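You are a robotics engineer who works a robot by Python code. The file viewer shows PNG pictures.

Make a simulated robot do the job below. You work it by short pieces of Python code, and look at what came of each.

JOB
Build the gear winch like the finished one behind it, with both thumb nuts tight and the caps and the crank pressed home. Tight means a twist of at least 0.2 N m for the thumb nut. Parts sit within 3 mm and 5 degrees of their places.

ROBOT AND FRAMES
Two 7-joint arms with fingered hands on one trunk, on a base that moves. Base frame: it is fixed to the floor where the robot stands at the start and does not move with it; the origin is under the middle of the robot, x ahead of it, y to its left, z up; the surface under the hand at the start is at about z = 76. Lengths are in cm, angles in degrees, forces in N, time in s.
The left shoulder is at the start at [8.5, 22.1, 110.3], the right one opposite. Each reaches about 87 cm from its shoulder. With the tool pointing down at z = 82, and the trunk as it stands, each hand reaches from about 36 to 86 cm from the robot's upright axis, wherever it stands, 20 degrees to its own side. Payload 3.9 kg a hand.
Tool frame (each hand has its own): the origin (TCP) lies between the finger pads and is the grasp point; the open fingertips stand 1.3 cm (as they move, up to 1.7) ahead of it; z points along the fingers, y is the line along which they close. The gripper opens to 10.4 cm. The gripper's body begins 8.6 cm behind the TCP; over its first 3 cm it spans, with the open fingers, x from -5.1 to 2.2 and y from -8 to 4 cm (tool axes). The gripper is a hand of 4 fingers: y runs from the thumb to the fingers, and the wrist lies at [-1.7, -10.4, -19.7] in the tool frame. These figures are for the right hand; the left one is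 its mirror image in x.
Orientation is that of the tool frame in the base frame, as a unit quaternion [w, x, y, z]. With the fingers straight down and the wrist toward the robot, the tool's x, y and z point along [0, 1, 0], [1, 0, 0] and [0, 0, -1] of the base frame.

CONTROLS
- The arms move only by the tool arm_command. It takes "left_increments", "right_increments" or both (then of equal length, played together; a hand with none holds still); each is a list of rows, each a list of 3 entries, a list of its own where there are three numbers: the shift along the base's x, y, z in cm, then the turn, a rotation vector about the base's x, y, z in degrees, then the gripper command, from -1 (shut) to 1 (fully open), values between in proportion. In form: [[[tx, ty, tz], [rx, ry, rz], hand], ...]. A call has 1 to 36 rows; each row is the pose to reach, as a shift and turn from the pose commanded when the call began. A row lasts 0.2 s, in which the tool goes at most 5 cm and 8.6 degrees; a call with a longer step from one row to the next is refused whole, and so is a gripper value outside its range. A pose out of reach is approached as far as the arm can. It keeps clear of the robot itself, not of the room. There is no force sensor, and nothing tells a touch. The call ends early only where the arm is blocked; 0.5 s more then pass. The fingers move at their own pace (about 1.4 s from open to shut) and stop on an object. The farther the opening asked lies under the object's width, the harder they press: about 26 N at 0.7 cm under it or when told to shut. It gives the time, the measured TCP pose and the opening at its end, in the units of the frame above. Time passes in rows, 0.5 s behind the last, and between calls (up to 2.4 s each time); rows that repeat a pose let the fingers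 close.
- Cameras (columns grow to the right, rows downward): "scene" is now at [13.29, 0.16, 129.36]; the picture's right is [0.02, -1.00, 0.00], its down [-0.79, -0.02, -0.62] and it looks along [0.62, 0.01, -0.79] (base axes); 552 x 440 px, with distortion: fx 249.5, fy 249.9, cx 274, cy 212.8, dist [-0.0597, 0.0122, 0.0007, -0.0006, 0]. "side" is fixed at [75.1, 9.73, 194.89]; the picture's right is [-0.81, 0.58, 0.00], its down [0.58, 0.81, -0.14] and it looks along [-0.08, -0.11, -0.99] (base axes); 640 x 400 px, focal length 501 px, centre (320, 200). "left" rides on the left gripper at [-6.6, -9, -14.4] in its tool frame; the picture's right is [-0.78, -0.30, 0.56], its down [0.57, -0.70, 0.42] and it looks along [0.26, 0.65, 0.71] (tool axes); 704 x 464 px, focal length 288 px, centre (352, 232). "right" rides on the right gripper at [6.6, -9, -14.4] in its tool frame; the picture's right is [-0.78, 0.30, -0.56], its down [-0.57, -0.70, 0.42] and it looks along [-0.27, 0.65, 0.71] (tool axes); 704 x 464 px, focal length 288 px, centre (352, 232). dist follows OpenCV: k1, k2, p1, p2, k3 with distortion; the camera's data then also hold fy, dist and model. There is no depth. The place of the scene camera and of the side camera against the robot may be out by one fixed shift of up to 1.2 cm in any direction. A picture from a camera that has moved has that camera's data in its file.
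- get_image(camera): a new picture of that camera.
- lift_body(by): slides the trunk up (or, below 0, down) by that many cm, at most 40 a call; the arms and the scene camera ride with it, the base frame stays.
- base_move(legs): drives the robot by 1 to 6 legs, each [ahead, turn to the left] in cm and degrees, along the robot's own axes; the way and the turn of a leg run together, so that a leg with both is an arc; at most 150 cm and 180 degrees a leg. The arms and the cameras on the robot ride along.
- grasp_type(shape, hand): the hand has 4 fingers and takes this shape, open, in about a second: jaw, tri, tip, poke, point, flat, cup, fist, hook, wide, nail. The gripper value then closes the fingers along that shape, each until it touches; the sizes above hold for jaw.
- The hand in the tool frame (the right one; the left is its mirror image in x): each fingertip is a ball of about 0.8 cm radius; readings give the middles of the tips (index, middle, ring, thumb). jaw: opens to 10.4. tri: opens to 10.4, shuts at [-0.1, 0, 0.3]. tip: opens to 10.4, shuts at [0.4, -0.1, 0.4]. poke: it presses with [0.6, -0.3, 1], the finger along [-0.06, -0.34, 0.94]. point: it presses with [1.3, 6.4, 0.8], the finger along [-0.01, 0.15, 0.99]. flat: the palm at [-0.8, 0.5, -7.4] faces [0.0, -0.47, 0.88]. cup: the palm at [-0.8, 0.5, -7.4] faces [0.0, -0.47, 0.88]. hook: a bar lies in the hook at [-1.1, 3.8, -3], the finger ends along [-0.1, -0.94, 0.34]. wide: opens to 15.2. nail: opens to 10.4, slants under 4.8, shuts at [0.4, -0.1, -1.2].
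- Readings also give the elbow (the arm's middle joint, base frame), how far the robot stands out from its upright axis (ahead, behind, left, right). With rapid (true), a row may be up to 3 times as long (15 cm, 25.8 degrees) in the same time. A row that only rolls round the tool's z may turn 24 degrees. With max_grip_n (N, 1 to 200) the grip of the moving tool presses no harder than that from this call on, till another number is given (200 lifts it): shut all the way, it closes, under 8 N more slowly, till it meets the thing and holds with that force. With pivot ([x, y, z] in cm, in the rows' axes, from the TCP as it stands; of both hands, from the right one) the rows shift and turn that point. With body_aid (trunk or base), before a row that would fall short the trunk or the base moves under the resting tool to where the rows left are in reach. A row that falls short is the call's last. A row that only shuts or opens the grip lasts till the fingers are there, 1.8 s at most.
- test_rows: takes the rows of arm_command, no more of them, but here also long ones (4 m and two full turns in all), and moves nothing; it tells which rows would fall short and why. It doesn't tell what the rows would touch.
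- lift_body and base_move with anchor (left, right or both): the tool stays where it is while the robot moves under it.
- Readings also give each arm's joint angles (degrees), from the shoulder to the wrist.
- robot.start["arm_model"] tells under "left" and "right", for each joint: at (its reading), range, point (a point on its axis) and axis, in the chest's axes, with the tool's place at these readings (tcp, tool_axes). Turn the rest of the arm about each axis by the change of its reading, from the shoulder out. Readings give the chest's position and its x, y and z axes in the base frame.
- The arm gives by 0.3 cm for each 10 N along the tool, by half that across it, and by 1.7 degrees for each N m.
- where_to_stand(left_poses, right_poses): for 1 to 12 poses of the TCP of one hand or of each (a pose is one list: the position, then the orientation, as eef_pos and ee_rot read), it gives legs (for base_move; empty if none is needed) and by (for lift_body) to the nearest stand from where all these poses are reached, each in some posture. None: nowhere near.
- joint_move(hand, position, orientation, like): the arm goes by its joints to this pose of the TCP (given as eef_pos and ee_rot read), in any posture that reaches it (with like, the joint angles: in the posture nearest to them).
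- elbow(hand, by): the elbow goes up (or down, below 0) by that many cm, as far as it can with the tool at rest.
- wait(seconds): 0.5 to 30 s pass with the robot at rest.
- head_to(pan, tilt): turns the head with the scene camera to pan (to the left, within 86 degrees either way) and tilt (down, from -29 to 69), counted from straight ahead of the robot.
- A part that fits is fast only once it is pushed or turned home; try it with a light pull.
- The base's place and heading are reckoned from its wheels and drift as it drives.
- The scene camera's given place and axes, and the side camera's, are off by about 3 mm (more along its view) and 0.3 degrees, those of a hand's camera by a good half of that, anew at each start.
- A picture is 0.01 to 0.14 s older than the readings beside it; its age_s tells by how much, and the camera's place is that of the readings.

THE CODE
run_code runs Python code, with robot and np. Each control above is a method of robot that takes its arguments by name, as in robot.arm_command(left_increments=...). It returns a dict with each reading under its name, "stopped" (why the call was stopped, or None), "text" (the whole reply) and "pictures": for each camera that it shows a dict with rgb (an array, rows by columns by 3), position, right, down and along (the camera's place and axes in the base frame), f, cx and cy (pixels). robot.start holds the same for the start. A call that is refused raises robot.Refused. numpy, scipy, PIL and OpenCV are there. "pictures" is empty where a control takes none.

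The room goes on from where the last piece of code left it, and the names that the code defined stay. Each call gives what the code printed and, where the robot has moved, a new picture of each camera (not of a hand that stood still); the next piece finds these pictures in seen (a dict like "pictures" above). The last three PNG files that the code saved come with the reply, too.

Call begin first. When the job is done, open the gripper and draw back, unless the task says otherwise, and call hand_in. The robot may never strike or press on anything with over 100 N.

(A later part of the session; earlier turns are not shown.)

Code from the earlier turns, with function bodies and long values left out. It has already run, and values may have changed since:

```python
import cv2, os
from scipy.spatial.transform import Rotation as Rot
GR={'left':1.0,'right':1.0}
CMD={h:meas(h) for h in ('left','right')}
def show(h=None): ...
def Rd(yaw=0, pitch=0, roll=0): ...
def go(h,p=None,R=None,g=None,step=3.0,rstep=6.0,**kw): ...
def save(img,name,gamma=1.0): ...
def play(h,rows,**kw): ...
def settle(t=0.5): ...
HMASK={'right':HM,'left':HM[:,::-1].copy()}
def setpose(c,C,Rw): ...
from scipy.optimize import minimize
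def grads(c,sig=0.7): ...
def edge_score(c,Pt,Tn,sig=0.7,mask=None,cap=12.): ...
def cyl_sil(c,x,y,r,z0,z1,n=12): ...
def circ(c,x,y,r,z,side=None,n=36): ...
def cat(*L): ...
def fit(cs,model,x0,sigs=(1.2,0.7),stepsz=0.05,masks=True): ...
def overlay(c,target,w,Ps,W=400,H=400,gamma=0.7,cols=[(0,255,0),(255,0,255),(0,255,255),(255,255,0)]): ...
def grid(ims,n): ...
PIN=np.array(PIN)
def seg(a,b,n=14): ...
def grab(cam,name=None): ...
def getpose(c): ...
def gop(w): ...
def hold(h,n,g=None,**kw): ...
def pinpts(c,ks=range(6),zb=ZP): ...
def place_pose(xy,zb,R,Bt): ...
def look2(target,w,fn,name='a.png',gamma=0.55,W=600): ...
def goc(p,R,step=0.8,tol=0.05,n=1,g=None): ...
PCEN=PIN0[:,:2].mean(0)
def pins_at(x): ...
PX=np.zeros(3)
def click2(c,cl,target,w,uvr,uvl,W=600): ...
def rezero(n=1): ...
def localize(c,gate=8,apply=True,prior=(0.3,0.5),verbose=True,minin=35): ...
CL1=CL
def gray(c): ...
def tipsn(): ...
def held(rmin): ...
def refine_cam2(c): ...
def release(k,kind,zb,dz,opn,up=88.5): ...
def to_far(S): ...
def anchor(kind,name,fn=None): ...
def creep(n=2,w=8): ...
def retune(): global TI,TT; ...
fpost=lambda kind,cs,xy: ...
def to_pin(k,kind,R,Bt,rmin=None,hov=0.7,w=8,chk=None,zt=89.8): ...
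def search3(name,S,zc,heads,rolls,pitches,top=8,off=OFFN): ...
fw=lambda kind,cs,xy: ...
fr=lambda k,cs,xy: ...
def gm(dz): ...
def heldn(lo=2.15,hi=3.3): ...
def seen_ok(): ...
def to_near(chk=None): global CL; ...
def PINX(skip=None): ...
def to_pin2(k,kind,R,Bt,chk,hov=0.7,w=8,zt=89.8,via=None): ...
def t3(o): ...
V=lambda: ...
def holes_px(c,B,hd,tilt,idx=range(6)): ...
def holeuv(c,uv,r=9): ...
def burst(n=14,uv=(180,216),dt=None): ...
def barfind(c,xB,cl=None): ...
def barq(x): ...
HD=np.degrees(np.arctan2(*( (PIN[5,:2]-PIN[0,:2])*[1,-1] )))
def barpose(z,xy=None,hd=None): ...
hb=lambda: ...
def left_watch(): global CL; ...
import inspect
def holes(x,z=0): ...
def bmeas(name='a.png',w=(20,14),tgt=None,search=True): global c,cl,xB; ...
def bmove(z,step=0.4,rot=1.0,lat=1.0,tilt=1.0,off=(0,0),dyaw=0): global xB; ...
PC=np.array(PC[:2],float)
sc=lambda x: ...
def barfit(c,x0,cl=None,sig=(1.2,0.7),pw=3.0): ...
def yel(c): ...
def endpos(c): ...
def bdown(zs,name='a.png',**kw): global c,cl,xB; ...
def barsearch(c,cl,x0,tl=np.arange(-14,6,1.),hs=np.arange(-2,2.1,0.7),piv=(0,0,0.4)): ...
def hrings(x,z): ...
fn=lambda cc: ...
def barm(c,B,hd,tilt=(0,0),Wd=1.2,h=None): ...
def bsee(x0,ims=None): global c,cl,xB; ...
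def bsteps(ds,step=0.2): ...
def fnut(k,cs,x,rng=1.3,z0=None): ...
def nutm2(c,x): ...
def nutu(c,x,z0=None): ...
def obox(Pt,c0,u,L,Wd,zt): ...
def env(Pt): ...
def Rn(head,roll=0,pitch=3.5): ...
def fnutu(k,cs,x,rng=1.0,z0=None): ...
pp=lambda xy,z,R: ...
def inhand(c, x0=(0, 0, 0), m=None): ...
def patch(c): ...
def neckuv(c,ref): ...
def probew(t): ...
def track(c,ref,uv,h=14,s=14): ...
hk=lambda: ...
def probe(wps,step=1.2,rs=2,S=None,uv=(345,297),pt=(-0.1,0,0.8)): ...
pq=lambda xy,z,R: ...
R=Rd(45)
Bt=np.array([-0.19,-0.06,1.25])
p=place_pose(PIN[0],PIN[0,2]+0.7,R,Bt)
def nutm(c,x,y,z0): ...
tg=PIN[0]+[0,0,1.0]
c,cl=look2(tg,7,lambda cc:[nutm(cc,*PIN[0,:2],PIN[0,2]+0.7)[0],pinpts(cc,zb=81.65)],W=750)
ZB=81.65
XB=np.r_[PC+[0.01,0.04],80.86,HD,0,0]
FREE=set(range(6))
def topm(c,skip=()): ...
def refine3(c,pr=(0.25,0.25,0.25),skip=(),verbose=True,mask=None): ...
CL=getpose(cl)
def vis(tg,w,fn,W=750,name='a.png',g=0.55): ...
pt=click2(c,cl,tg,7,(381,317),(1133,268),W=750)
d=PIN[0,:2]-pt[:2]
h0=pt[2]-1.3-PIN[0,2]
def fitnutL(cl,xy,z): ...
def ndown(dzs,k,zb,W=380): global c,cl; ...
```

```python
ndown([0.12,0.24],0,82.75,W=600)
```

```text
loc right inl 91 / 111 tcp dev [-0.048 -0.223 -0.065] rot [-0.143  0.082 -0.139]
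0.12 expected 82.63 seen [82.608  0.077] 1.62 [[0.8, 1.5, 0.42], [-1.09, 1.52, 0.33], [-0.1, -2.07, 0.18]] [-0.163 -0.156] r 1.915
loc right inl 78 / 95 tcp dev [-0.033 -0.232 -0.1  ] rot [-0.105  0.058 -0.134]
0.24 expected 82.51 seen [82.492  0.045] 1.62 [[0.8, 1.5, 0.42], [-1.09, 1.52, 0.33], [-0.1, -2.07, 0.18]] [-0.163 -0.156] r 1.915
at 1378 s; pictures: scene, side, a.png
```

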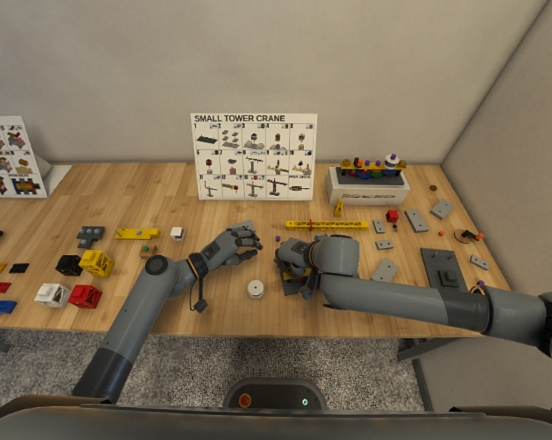

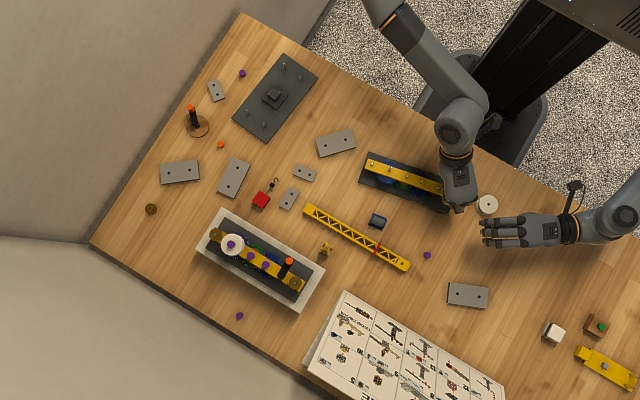

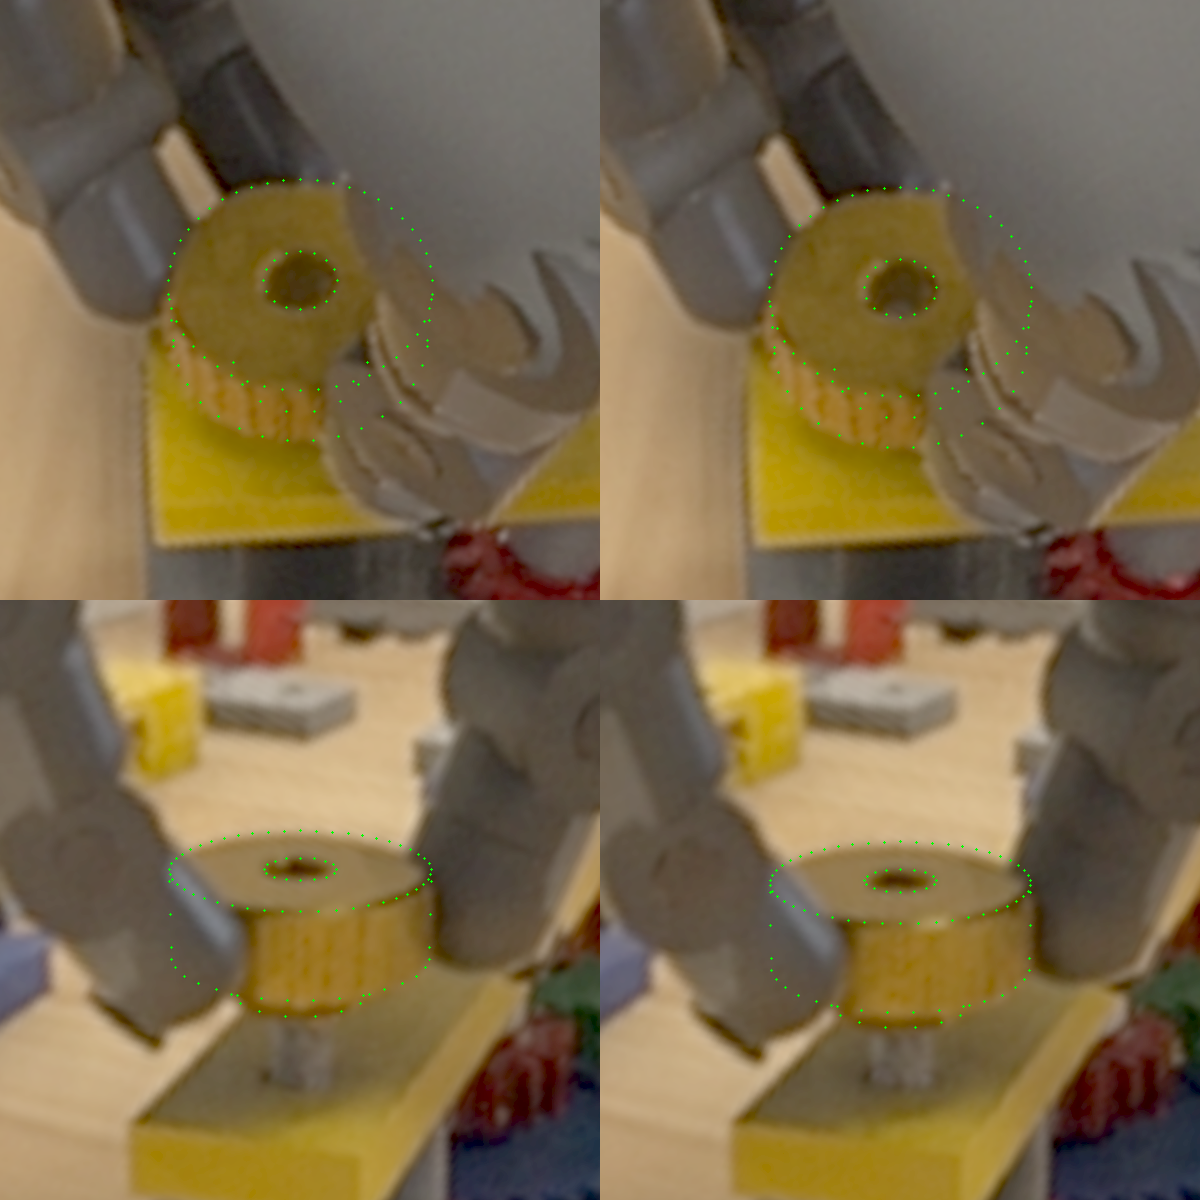

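```python
ndown([0.15,0.3,0.45,0.6],0,82.5)
```

```text
loc right inl 86 / 97 tcp dev [-0.061 -0.235 -0.141] rot [-0.171  0.06  -0.157]
0.15 expected 82.35 seen [82.289  0.05 ] 1.62 [[0.8, 1.5, 0.42], [-1.09, 1.52, 0.33], [-0.1, -2.07, 0.18]] [-0.163 -0.156] r 1.915
loc right inl 92 / 108 tcp dev [-0.072 -0.247 -0.173] rot [-0.18   0.035 -0.173]
0.3 expected 82.20 seen [82.155 -0.004] 1.62 [[0.8, 1.5, 0.42], [-1.09, 1.52, 0.33], [-0.1, -2.07, 0.18]] [-0.163 -0.156] r 1.915
loc right inl 90 / 106 tcp dev [-0.028 -0.225 -0.054] rot [-0.212  0.059 -0.161]
0.45 expected 82.05 seen [82.131  0.048] 1.84 [[0.81, 1.49, 0.38], [-1.09, 1.52, 0.33], [-0.01, -1.95, 0.3]] [-0.165 -0.095] r 1.861
loc right inl 93 / 114 tcp dev [-0.052 -0.256  0.069] rot [-0.132  0.009 -0.121]
0.6 expected 81.90 seen [82.125  0.055] 1.89 [[0.81, 1.49, 0.38], [-1.09, 1.52, 0.33], [-0.01, -1.95, 0.3]] [-0.165 -0.095] r 1.861
at 1380 s; pictures: scene, right, side, a.png
```

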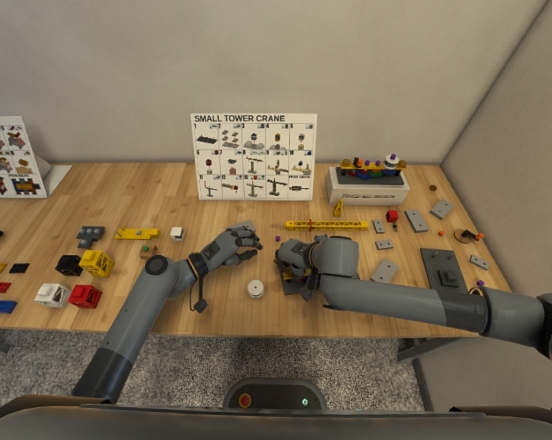

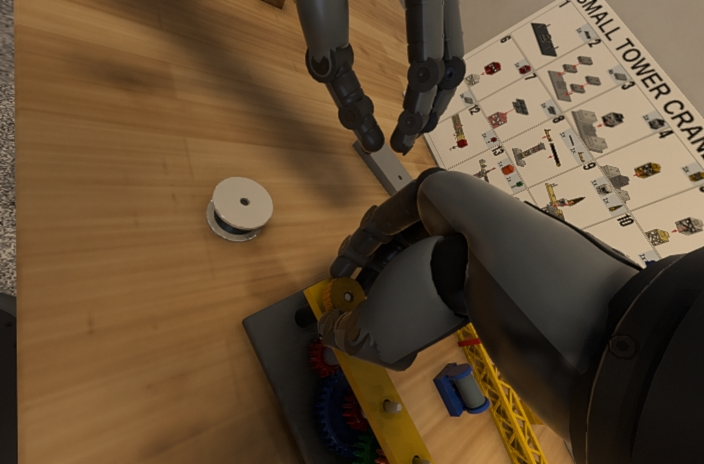

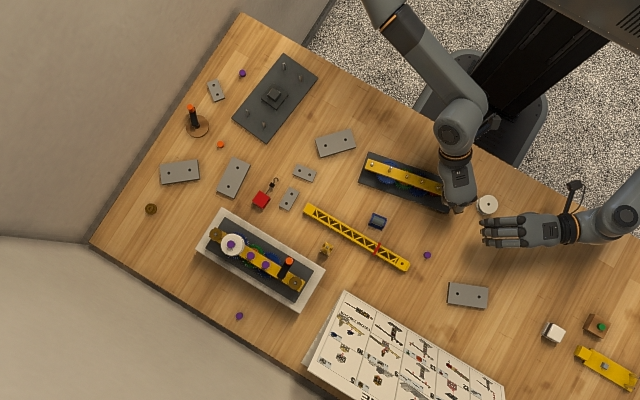

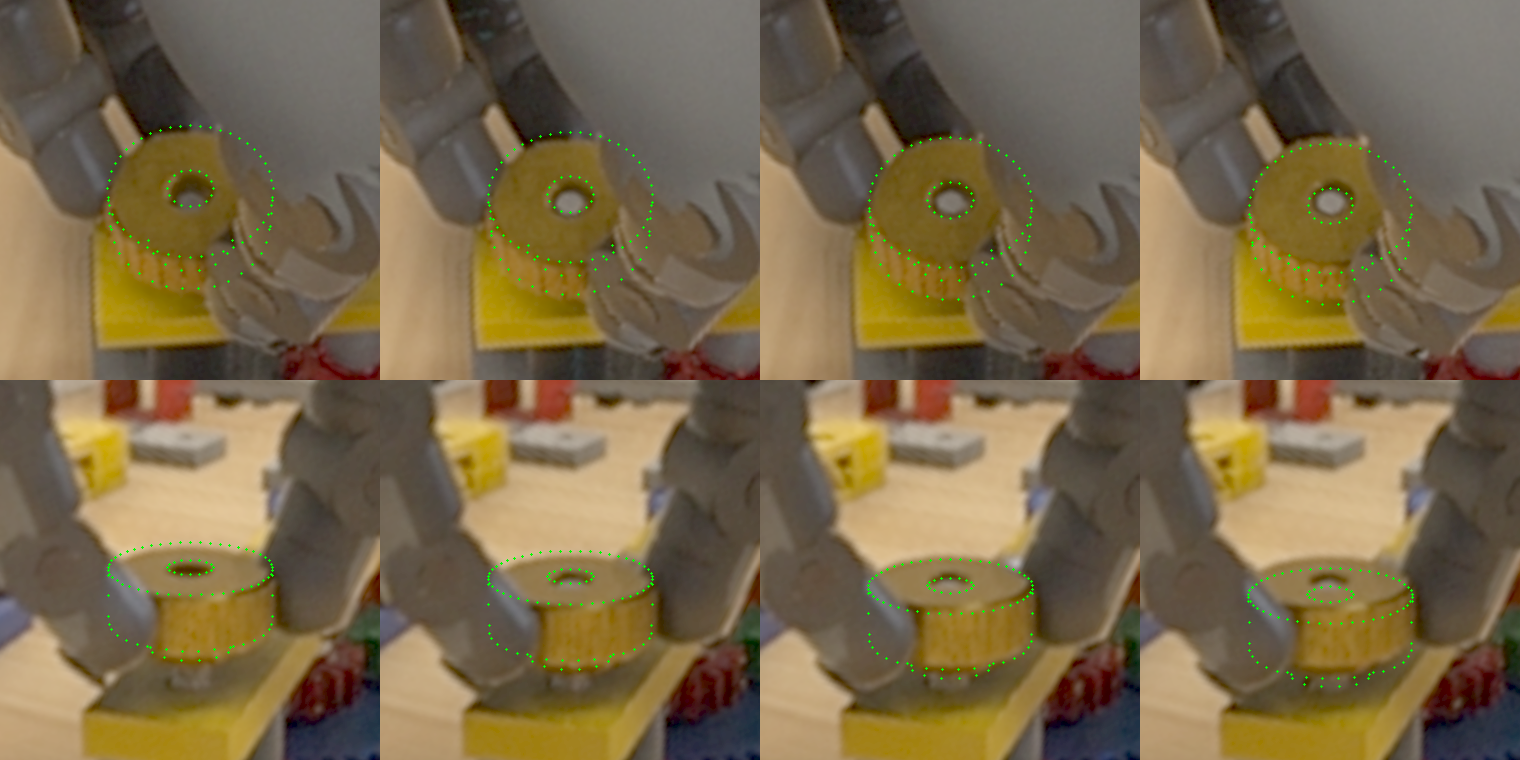

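```python
def yawof(R): 
    v=R.apply([0,1,0]);return np.degrees(np.arctan2(v[1],v[0]))
def turn(dy,dz=0,piv=None,rs=4,h='right',**kw):
    p,R=CMD[h];o=p+R.apply(NC if piv is None else piv);n=max(1,int(np.ceil(abs(dy)/rs)));rows=[]
    for i in range(1,n+1):
        Ri=Rot.from_euler('z',dy*i/n,degrees=True)*R;rows.append((o+[0,0,dz*i/n]-Ri.apply(NC if piv is None else piv),Ri,GR[h]))
    return play(h,rows,**kw)
NC=np.array([-0.17,-0.08,0.35])
def nlook(k,zb,ims,W=380):
    global c,cl
    c=grab('right');localize(c);cl=grab('left');setpose(cl,*CL);y=fitnutL(cl,PIN[k],zb);print('yaw %.0f'%yawof(CMD['right'][1]),'nut z',y,end=' ');tipsn()
    ims+=[overlay(cc,np.r_[PIN[k,:2],82.8],6,[nutm(cc,*PIN[k,:2],y[0])[0],topm(cc,(k,))[0]],W,W,0.5) for cc in(c,cl)];return y[0]
ims=[];go('right',CMD['right'][0]+[0,0,0.07])
for i in range(4):
    turn(-15);nlook(0,82.0,ims)
save(grid(ims[::2]+ims[1::2],4),'a.png');show('right')
```

```text
loc right inl 160 / 184 tcp dev [-0.065 -0.219  0.009] rot [0.296 0.028 0.616]
yaw 30 nut z [82.134  0.037] 1.93 [[0.81, 1.49, 0.38], [-1.09, 1.52, 0.33], [-0.13, -1.99, 0.24]] [-0.166 -0.113] r 1.877
loc right inl 207 / 242 tcp dev [-0.05  -0.24  -0.028] rot [ 0.216 -0.052  0.663]
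yaw 15 nut z [82.136  0.05 ] 1.92 [[0.81, 1.49, 0.38], [-1.09, 1.52, 0.33], [-0.13, -1.99, 0.24]] [-0.166 -0.113] r 1.877
loc right inl 139 / 171 tcp dev [-0.068 -0.221 -0.018] rot [ 0.412 -0.113  0.667]
yaw -0 nut z [82.162 -0.032] 1.92 [[0.81, 1.49, 0.38], [-1.09, 1.52, 0.33], [-0.13, -1.99, 0.24]] [-0.166 -0.113] r 1.877
loc right inl 81 / 116 tcp dev [-0.06  -0.219 -0.024] rot [ 0.323 -0.06   0.09 ]
yaw -15 nut z [82.134  0.094] 1.95 [[0.81, 1.49, 0.38], [-1.1, 1.62, 0.26], [-0.13, -1.99, 0.24]] [-0.257 -0.089] r 1.905
right pos [43.288 -4.184 83.22 ] dev [ 0.186 -0.504 -0.068] drot [ 0.201 -0.159  0.177] open 1.95 elbow [28.74, -23.77, 100.68] j [15.8, 27.8, -66.3, 112.8, -12.0, -89.5, 86.2]
at 1385 s; pictures: scene, right, side, a.png
```

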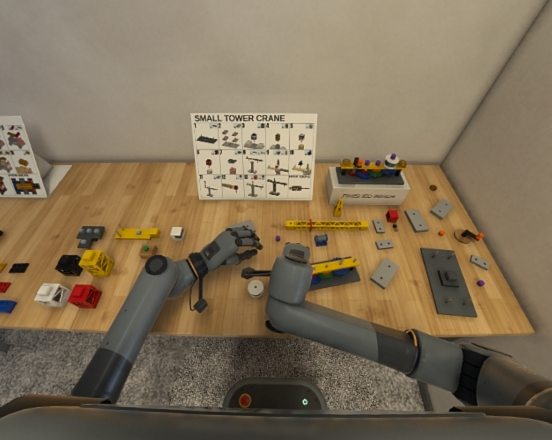

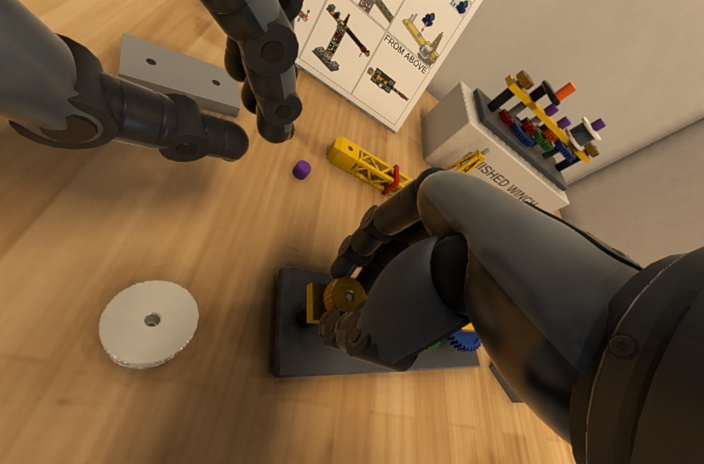

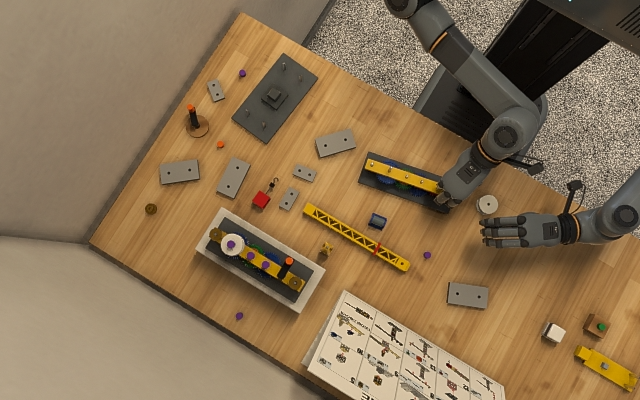

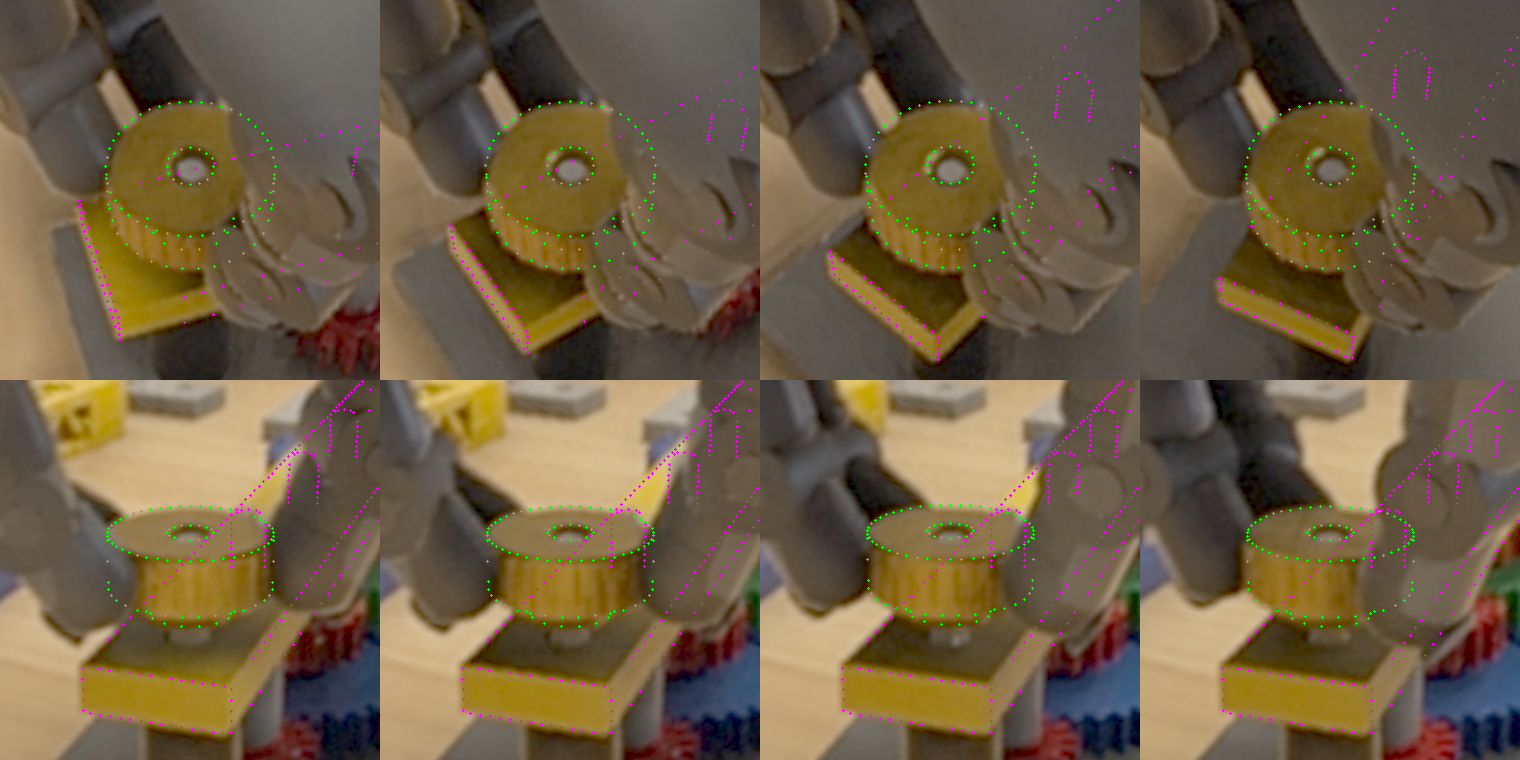

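```python
def ogrip(k,zb,yaw):
    R=Rd(yaw);return np.r_[PIN[k,:2]-DEV,zb+0.85]-R.apply(NC),R
DEV=np.array([-0.06,-0.225])
def cycle(k,zb,y0=70,y1=-25,F=10,press=0.12,dz=0.03,opn=3.1,rs=8):
    hold('right',1,gop(opn));hold('right',1)
    y=yawof(CMD['right'][1]);p,R=ogrip(k,zb+0.1,y);go('right',p,R);turn(y0-y,rs=8)
    hold('right',1,-1,max_grip_n=F);hold('right',2)
    go('right',CMD['right'][0]-[0,0,press]);turn(y1-y0,-dz,rs=rs)
print(CMD['right'][0]+CMD['right'][1].apply(NC),ogrip(0,82.13,-15)[0],CMD['right'][0])
ims=[];zn=82.13
for i in range(3):
    cycle(0,zn);zn=nlook(0,zn-0.1,ims,500)
save(grid(ims[::2]+ims[1::2],3),'a.png');show('right')
```

```text
[42.98  -3.823 82.938] [43.099 -3.729 83.33 ] [43.101 -3.68  83.288]
loc right inl 66 / 94 tcp dev [-0.094 -0.183 -0.02 ] rot [ 0.198 -0.142  0.28 ]
yaw -25 nut z [82.111 -0.001] 1.79 [[0.71, 1.53, 0.34], [-1.1, 1.46, 0.35], [-0.05, -1.89, 0.31]] [-0.134 -0.077] r 1.815
loc right inl 57 / 93 tcp dev [-0.096 -0.211 -0.06 ] rot [0.296 0.064 0.373]
yaw -25 nut z [82.041  0.059] 1.77 [[0.78, 1.45, 0.42], [-1.1, 1.53, 0.37], [-0.03, -1.88, 0.32]] [-0.226 -0.069] r 1.822
loc right inl 53 / 82 tcp dev [-0.028 -0.275 -0.03 ] rot [ 0.37   0.078 -0.122]
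yaw -25 nut z [82.028  0.096] 1.74 [[0.81, 1.55, 0.37], [-1.07, 1.39, 0.38], [-0.03, -1.97, 0.36]] [ 0.005 -0.118] r 1.852
right pos [43.223 -4.253 83.19 ] dev [ 0.101 -0.501 -0.001] drot [ 0.186 -0.176  0.037] open 1.74 elbow [27.83, -21.8, 99.9] j [14.9, 23.1, -65.0, 109.5, -14.2, -95.8, 92.1]
at 1416 s; pictures: scene, right, side, a.png
```

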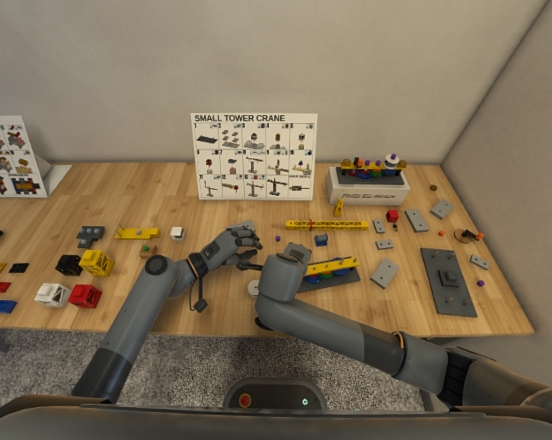

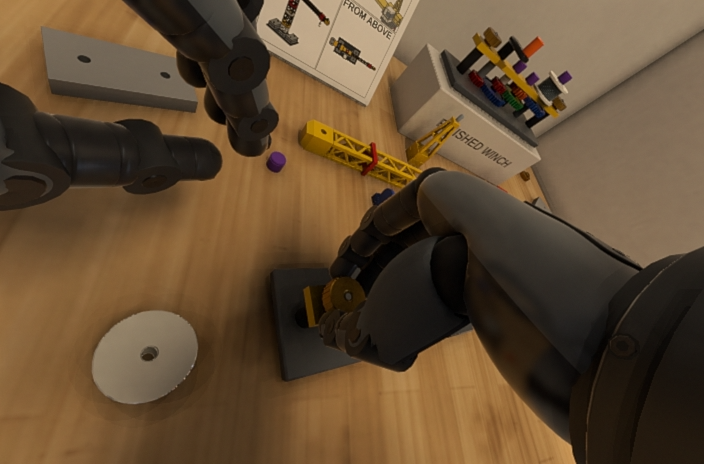

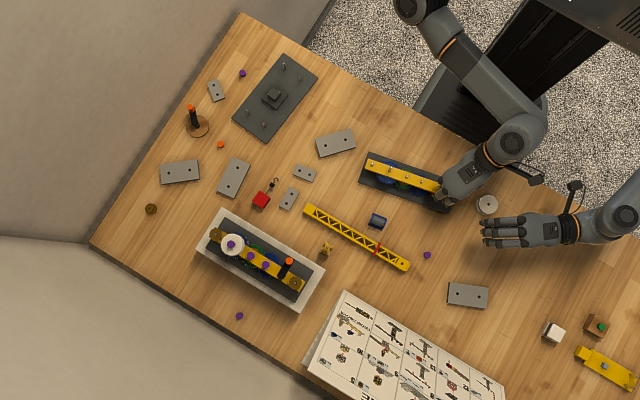

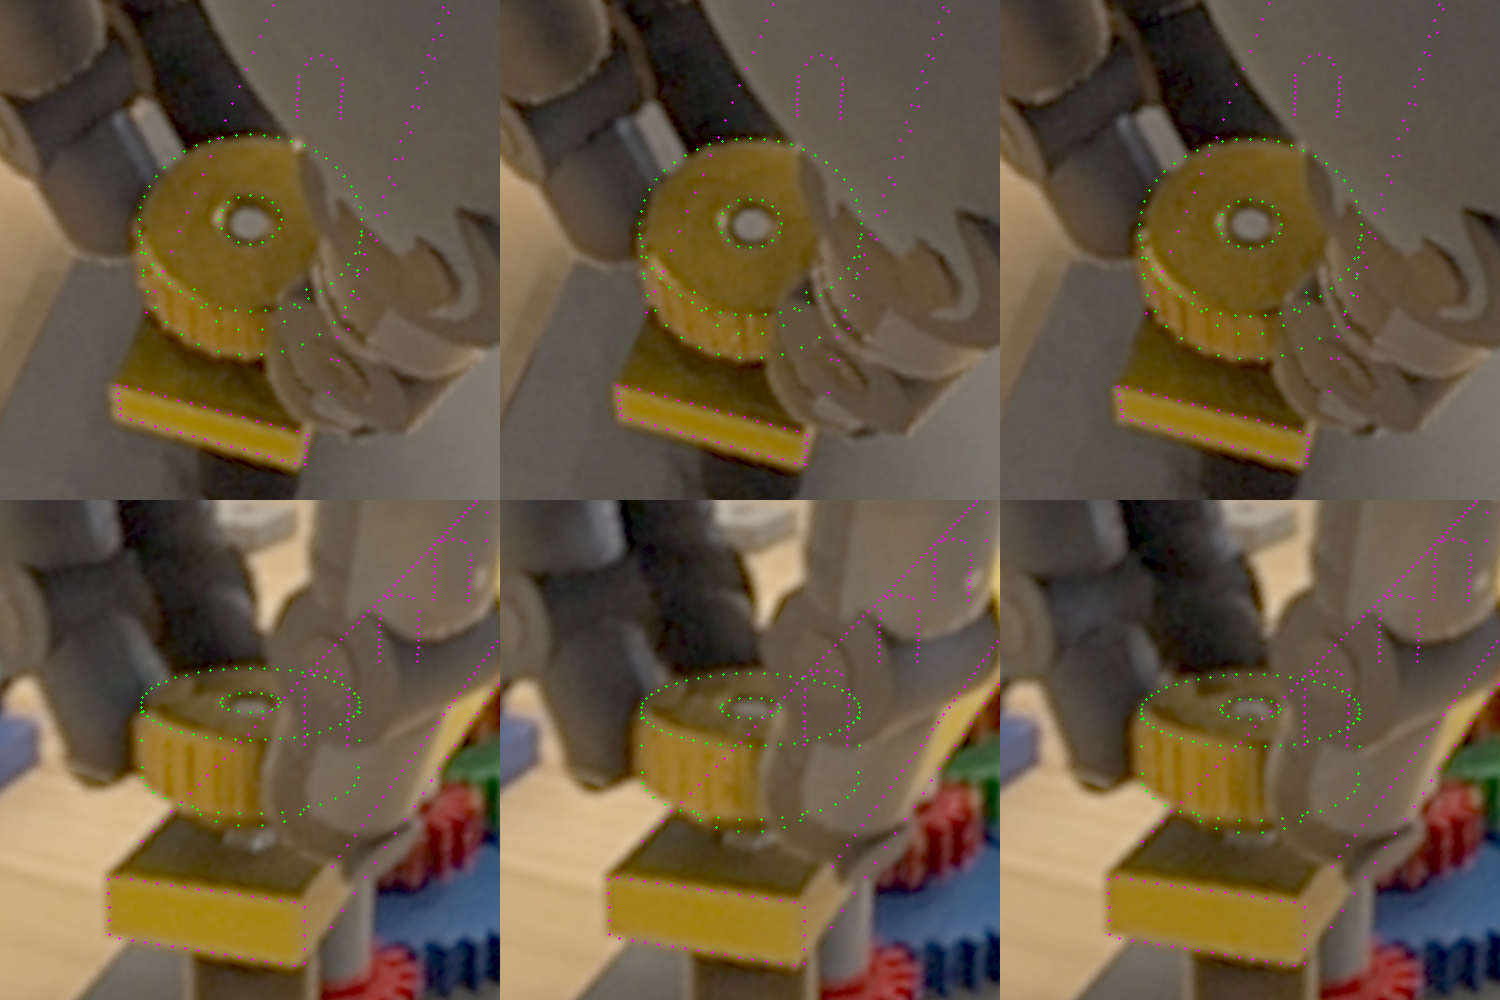

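```python
SREF=grab('side')
def platemove():
    c=grab('side');d=track(c,SREF,(370,168),14,8);return d
for i in range(7):
    cycle(0,zn);ims=[];zn=min(zn,nlook(0,zn-0.05,ims,600));d=platemove();print('   plate end px',d)
    if np.abs(d).max()>0.6 or zn<81.75: break
save(grid(ims,2),'a.png')
```

```text
loc right inl 60 / 90 tcp dev [-0.066 -0.233 -0.015] rot [ 0.325 -0.066 -0.024]
yaw -25 nut z [82.041  0.014] 1.76 [[0.85, 1.49, 0.26], [-1.14, 1.37, 0.45], [-0.01, -1.9, 0.21]] [-0.054 -0.085] r 1.816
   plate end px [0. 0.]
loc right inl 57 / 86 tcp dev [-0.023 -0.289 -0.063] rot [ 0.303 -0.135  0.203]
yaw -25 nut z [82.011  0.034] 1.52 [[0.73, 1.54, 0.33], [-1.06, 1.37, 0.43], [-0.02, -2.06, 0.23]] [-0.009 -0.184] r 1.876
   plate end px [0. 0.]
loc right inl 63 / 88 tcp dev [ 0.015 -0.278 -0.073] rot [ 0.238 -0.164  0.091]
yaw -25 nut z [81.947  0.062] 1.82 [[0.77, 1.47, 0.43], [-1.15, 1.44, 0.37], [0.02, -2.04, 0.29]] [-0.165 -0.165] r 1.884
   plate end px [0. 0.]
loc right inl 69 / 95 tcp dev [ 0.042 -0.172 -0.025] rot [ 0.016  0.152 -0.08 ]
yaw -25 nut z [81.989 -0.021] 1.62 [[0.75, 1.36, 0.42], [-1.11, 1.4, 0.44], [0.11, -1.95, 0.3]] [-0.213 -0.171] r 1.809
   plate end px [0. 0.]
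loc right inl 55 / 82 tcp dev [-0.002 -0.186 -0.047] rot [-0.193  0.138  0.21 ]
yaw -25 nut z [81.942  0.015] 1.84 [[0.82, 1.52, 0.3], [-1.09, 1.44, 0.37], [-0.09, -1.98, 0.31]] [-0.068 -0.117] r 1.863
   plate end px [ 0.17 -0.33]
loc right inl 60 / 82 tcp dev [-0.029 -0.251 -0.089] rot [0.145 0.029 0.163]
yaw -25 nut z [81.919  0.03 ] 1.73 [[0.73, 1.53, 0.32], [-1.1, 1.38, 0.4], [-0.02, -1.96, 0.25]] [-0.055 -0.127] r 1.834
   plate end px [ 0.   -0.33]
loc right inl 57 / 83 tcp dev [-0.005 -0.265 -0.1  ] rot [ 0.305 -0.051  0.177]
yaw -25 nut z [81.909  0.032] 1.74 [[0.85, 1.35, 0.36], [-1.04, 1.42, 0.35], [0.01, -1.95, 0.35]] [-0.152 -0.152] r 1.805
   plate end px [ 0.   -0.33]
at 1490 s; pictures: scene, side, a.png
```

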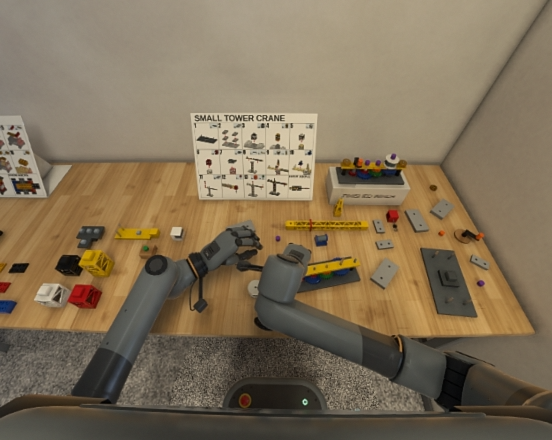

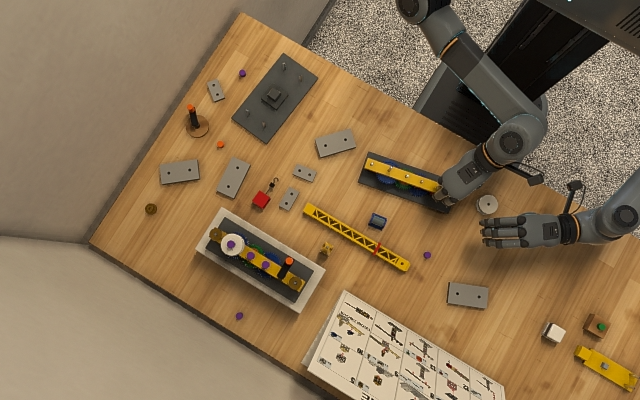

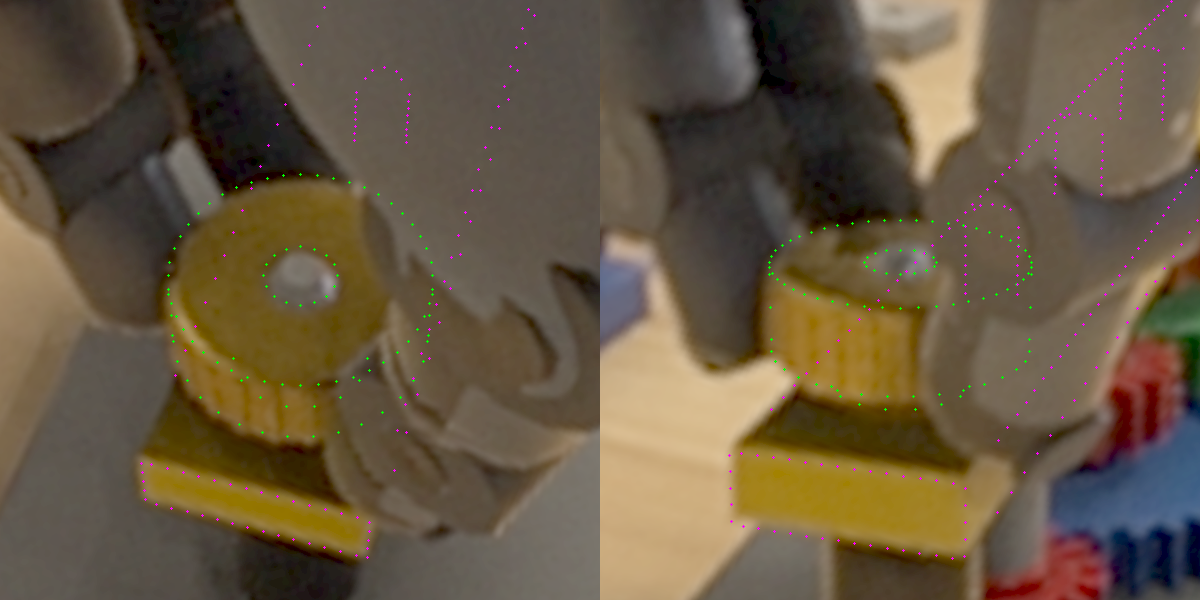

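```python
def cycle2(k,zb,y0=70,y1=-25,F=7,press=0.14,dz=0.025,opn=3.1,ch=12,lim=0.9):
    global SREF
    hold('right',1,gop(opn));hold('right',1)
    y=yawof(CMD['right'][1]);p,R=ogrip(k,zb+0.1,y);go('right',p,R);turn(y0-y,rs=8)
    hold('right',1,-1,max_grip_n=F);hold('right',2)
    go('right',CMD['right'][0]-[0,0,press]);n=int(np.ceil(abs(y1-y0)/ch));d0=platemove()
    for i in range(n):
        turn((y1-y0)/n,-dz/n,rs=6);d=platemove()
        if np.abs(d-d0).max()>lim: print('plate moves',d0,d,'at yaw',yawof(CMD['right'][1]));return False
    return True
c=grab('side');save(cv2.resize(c['rgb'][140:230,345:480],None,fx=6,fy=6,interpolation=cv2.INTER_CUBIC),'b.png')
for i in range(6):
    ok=cycle2(0,zn);ims=[];zn=min(zn,nlook(0,zn-0.05,ims,600));d=platemove();print('   plate end px',d)
    if not ok: break
save(grid(ims,2),'a.png')
```

```text
loc right inl 57 / 89 tcp dev [-0.01  -0.273 -0.083] rot [ 0.273 -0.05   0.212]
yaw -25 nut z [81.863  0.034] 1.88 [[0.79, 1.43, 0.36], [-1.09, 1.35, 0.42], [0.05, -2.09, 0.25]] [-0.081 -0.225] r 1.870
   plate end px [ 0.   -0.33]
loc right inl 57 / 92 tcp dev [-0.059 -0.246 -0.091] rot [ 0.28  -0.148  0.428]
yaw -25 nut z [81.85  0.04] 1.95 [[0.8, 1.55, 0.35], [-1.11, 1.48, 0.38], [0.0, -1.96, 0.16]] [-0.096 -0.092] r 1.871
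   plate end px [ 0.   -0.33]
loc right inl 48 / 77 tcp dev [ 0.023 -0.126  0.058] rot [ 0.158 -0.353  0.114]
yaw -25 nut z [81.834 -0.046] 1.61 [[0.83, 1.4, 0.49], [-1.06, 1.5, 0.43], [0.0, -1.98, 0.3]] [-0.199 -0.139] r 1.852
   plate end px [ 0.   -0.33]
loc right inl 57 / 96 tcp dev [-0.055 -0.224  0.028] rot [0.075 0.026 0.086]
yaw -25 nut z [81.765 -0.013] 1.82 [[0.79, 1.52, 0.43], [-1.07, 1.45, 0.3], [0.06, -1.94, 0.26]] [-0.08  -0.103] r 1.842
   plate end px [ 0.   -0.33]
loc right inl 61 / 93 tcp dev [0.046 0.088 0.151] rot [ 0.32  -0.137  0.453]
yaw -25 nut z [81.223 -0.084] 1.79 [[0.74, 1.28, 0.35], [-1.14, 1.71, 0.55], [0.16, -1.79, 0.24]] [-0.557 -0.065] r 1.868
   plate end px [-0.17 -0.5 ]
plate moves [-0.17  0.  ] [-1.33 -1.17] at yaw 10.624999999999979
loc right inl 139 / 159 tcp dev [0.075 0.383 0.085] rot [ 0.604 -0.221  0.852]
yaw 11 nut z [81.942 -0.039] 1.37 [[0.67, 0.79, 0.31], [-0.99, 1.34, 0.4], [0.11, -1.4, 0.08]] [-0.536 -0.068] r 1.480
   plate end px [-1.5  -1.17]
at 1571 s; pictures: scene, right, side, b.png, a.png
```

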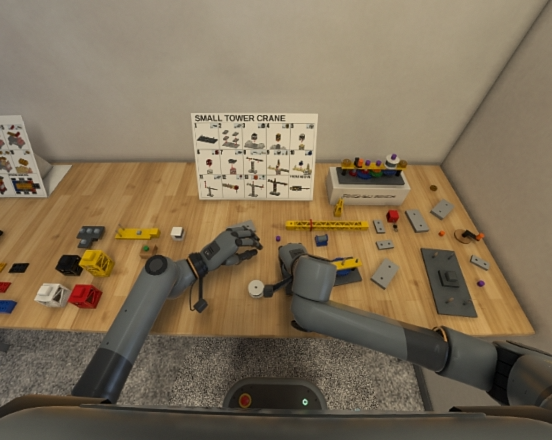

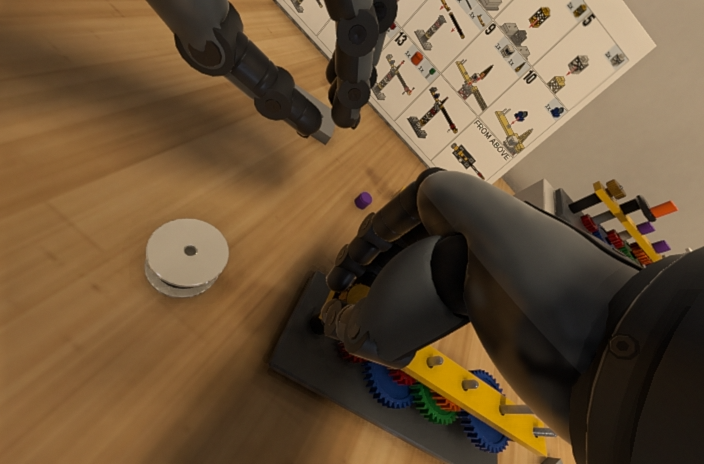

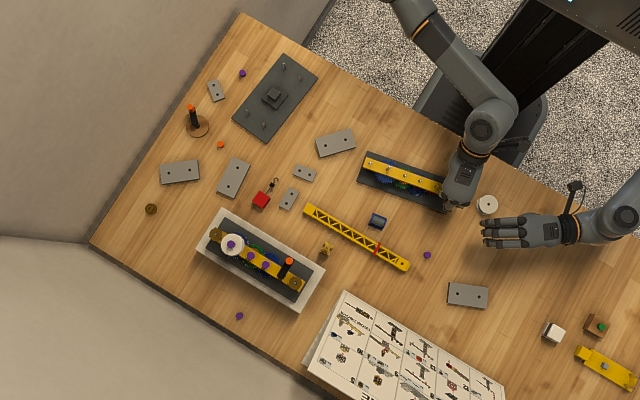

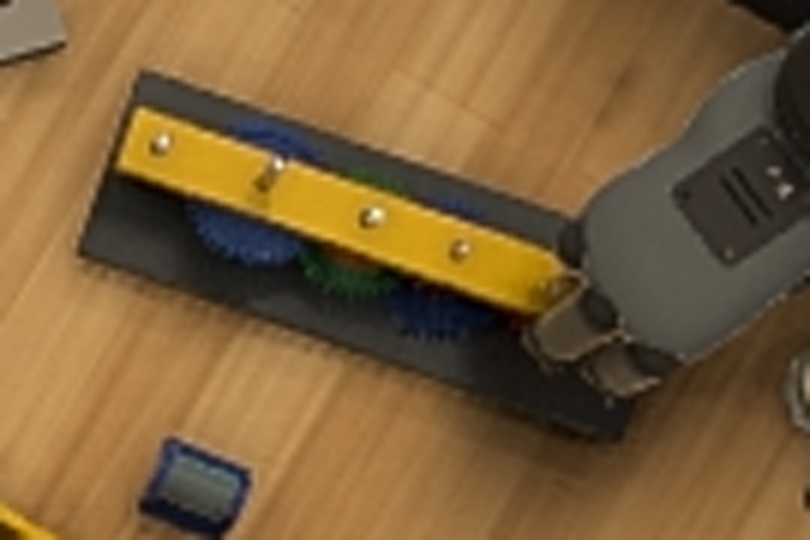

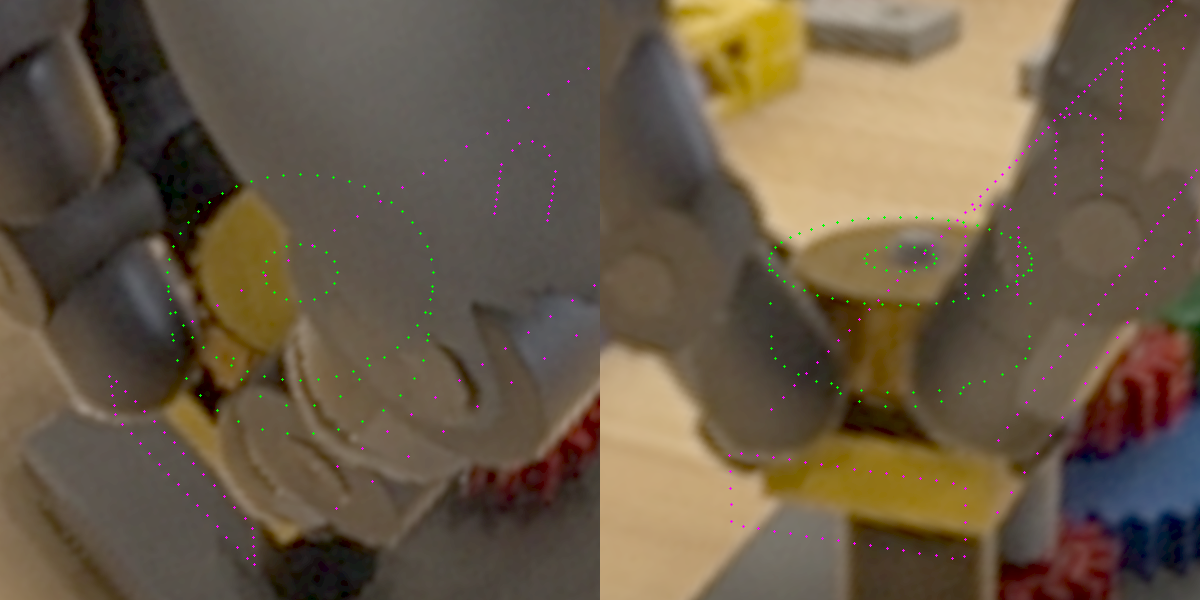

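```python
go('right',CMD['right'][0]+[0,0,0.6],step=0.3);hold('right',1,gop(4.0));hold('right',2);go('right',CMD['right'][0]+[0,0,6],step=1.5)
go('right',np.r_[PC+[1.5,-6],91],Rd(35));settle()
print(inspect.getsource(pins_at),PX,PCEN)
PINB=PIN.copy();XB0=XB.copy()
def setplate(x):
    global PIN,XB,PC,HD,PXS
    Q=Rot.from_euler('z',x[2],degrees=True);c0=np.r_[XB0[:2],0];PIN=Q.apply(PINB-c0)+c0+[x[0],x[1],0];XB=XB0.copy();XB[:2]+=x[:2];XB[3]+=x[2];PC=PIN[[0,5],:2].mean(0);HD=XB[3];PXS=np.array(x,float)
PXS=np.zeros(3)
def fitplate(cs,rng=0.8,rr=2.0):
    x0=PXS.copy()
    def sc(x,sg):
        setplate(x);return sum(edge_score(c,*topm(c),sig=sg,mask=HMASK.get(c['hand'])) for c in cs)
    b=max((sc(x0+[dx,dy,dr],1.6),dx,dy,dr) for dx in np.arange(-rng,rng+.01,0.2) for dy in np.arange(-rng,rng+.01,0.2) for dr in np.arange(-rr,rr+.01,1.0))
    x=x0+b[1:]
    for sg in(1.2,0.7): x=minimize(lambda x:-sc(x,sg),x,method='Nelder-Mead',options=dict(initial_simplex=np.vstack([x,x+np.diag([.08,.08,.3])]),xatol=2e-3,fatol=1e-3)).x
    print('plate',x,'score %.0f'%sc(x,0.7));return x
FREE={1,2,3,4,5}
c=grab('right');localize(c);cl=grab('left');setpose(cl,*CL)
fitplate([c]);fitplate([cl],0.2,1);fitplate([c,cl],0.2,1)
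y=fitnutL(cl,PIN[0],81.75);print(y)
save(grid([overlay(c,np.r_[PC,81],26,[topm(c)[0],nutm(c,*PIN[0,:2],y[0])[0]],750,750,0.55),overlay(cl,PIN[0]-[0,0,1],7,[topm(cl)[0],nutm(cl,*PIN[0,:2],y[0])[0]],750,750,0.55)],2),'a.png')
```

```text
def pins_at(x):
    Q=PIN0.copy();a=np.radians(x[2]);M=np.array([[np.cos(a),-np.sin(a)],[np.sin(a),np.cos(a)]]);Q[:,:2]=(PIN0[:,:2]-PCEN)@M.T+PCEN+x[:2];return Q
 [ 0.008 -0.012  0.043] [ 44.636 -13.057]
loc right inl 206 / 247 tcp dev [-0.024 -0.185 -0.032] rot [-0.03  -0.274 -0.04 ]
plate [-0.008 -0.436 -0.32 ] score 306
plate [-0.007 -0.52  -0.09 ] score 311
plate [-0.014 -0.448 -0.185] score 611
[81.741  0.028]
at 1578 s; pictures: scene, right, side, a.png
```

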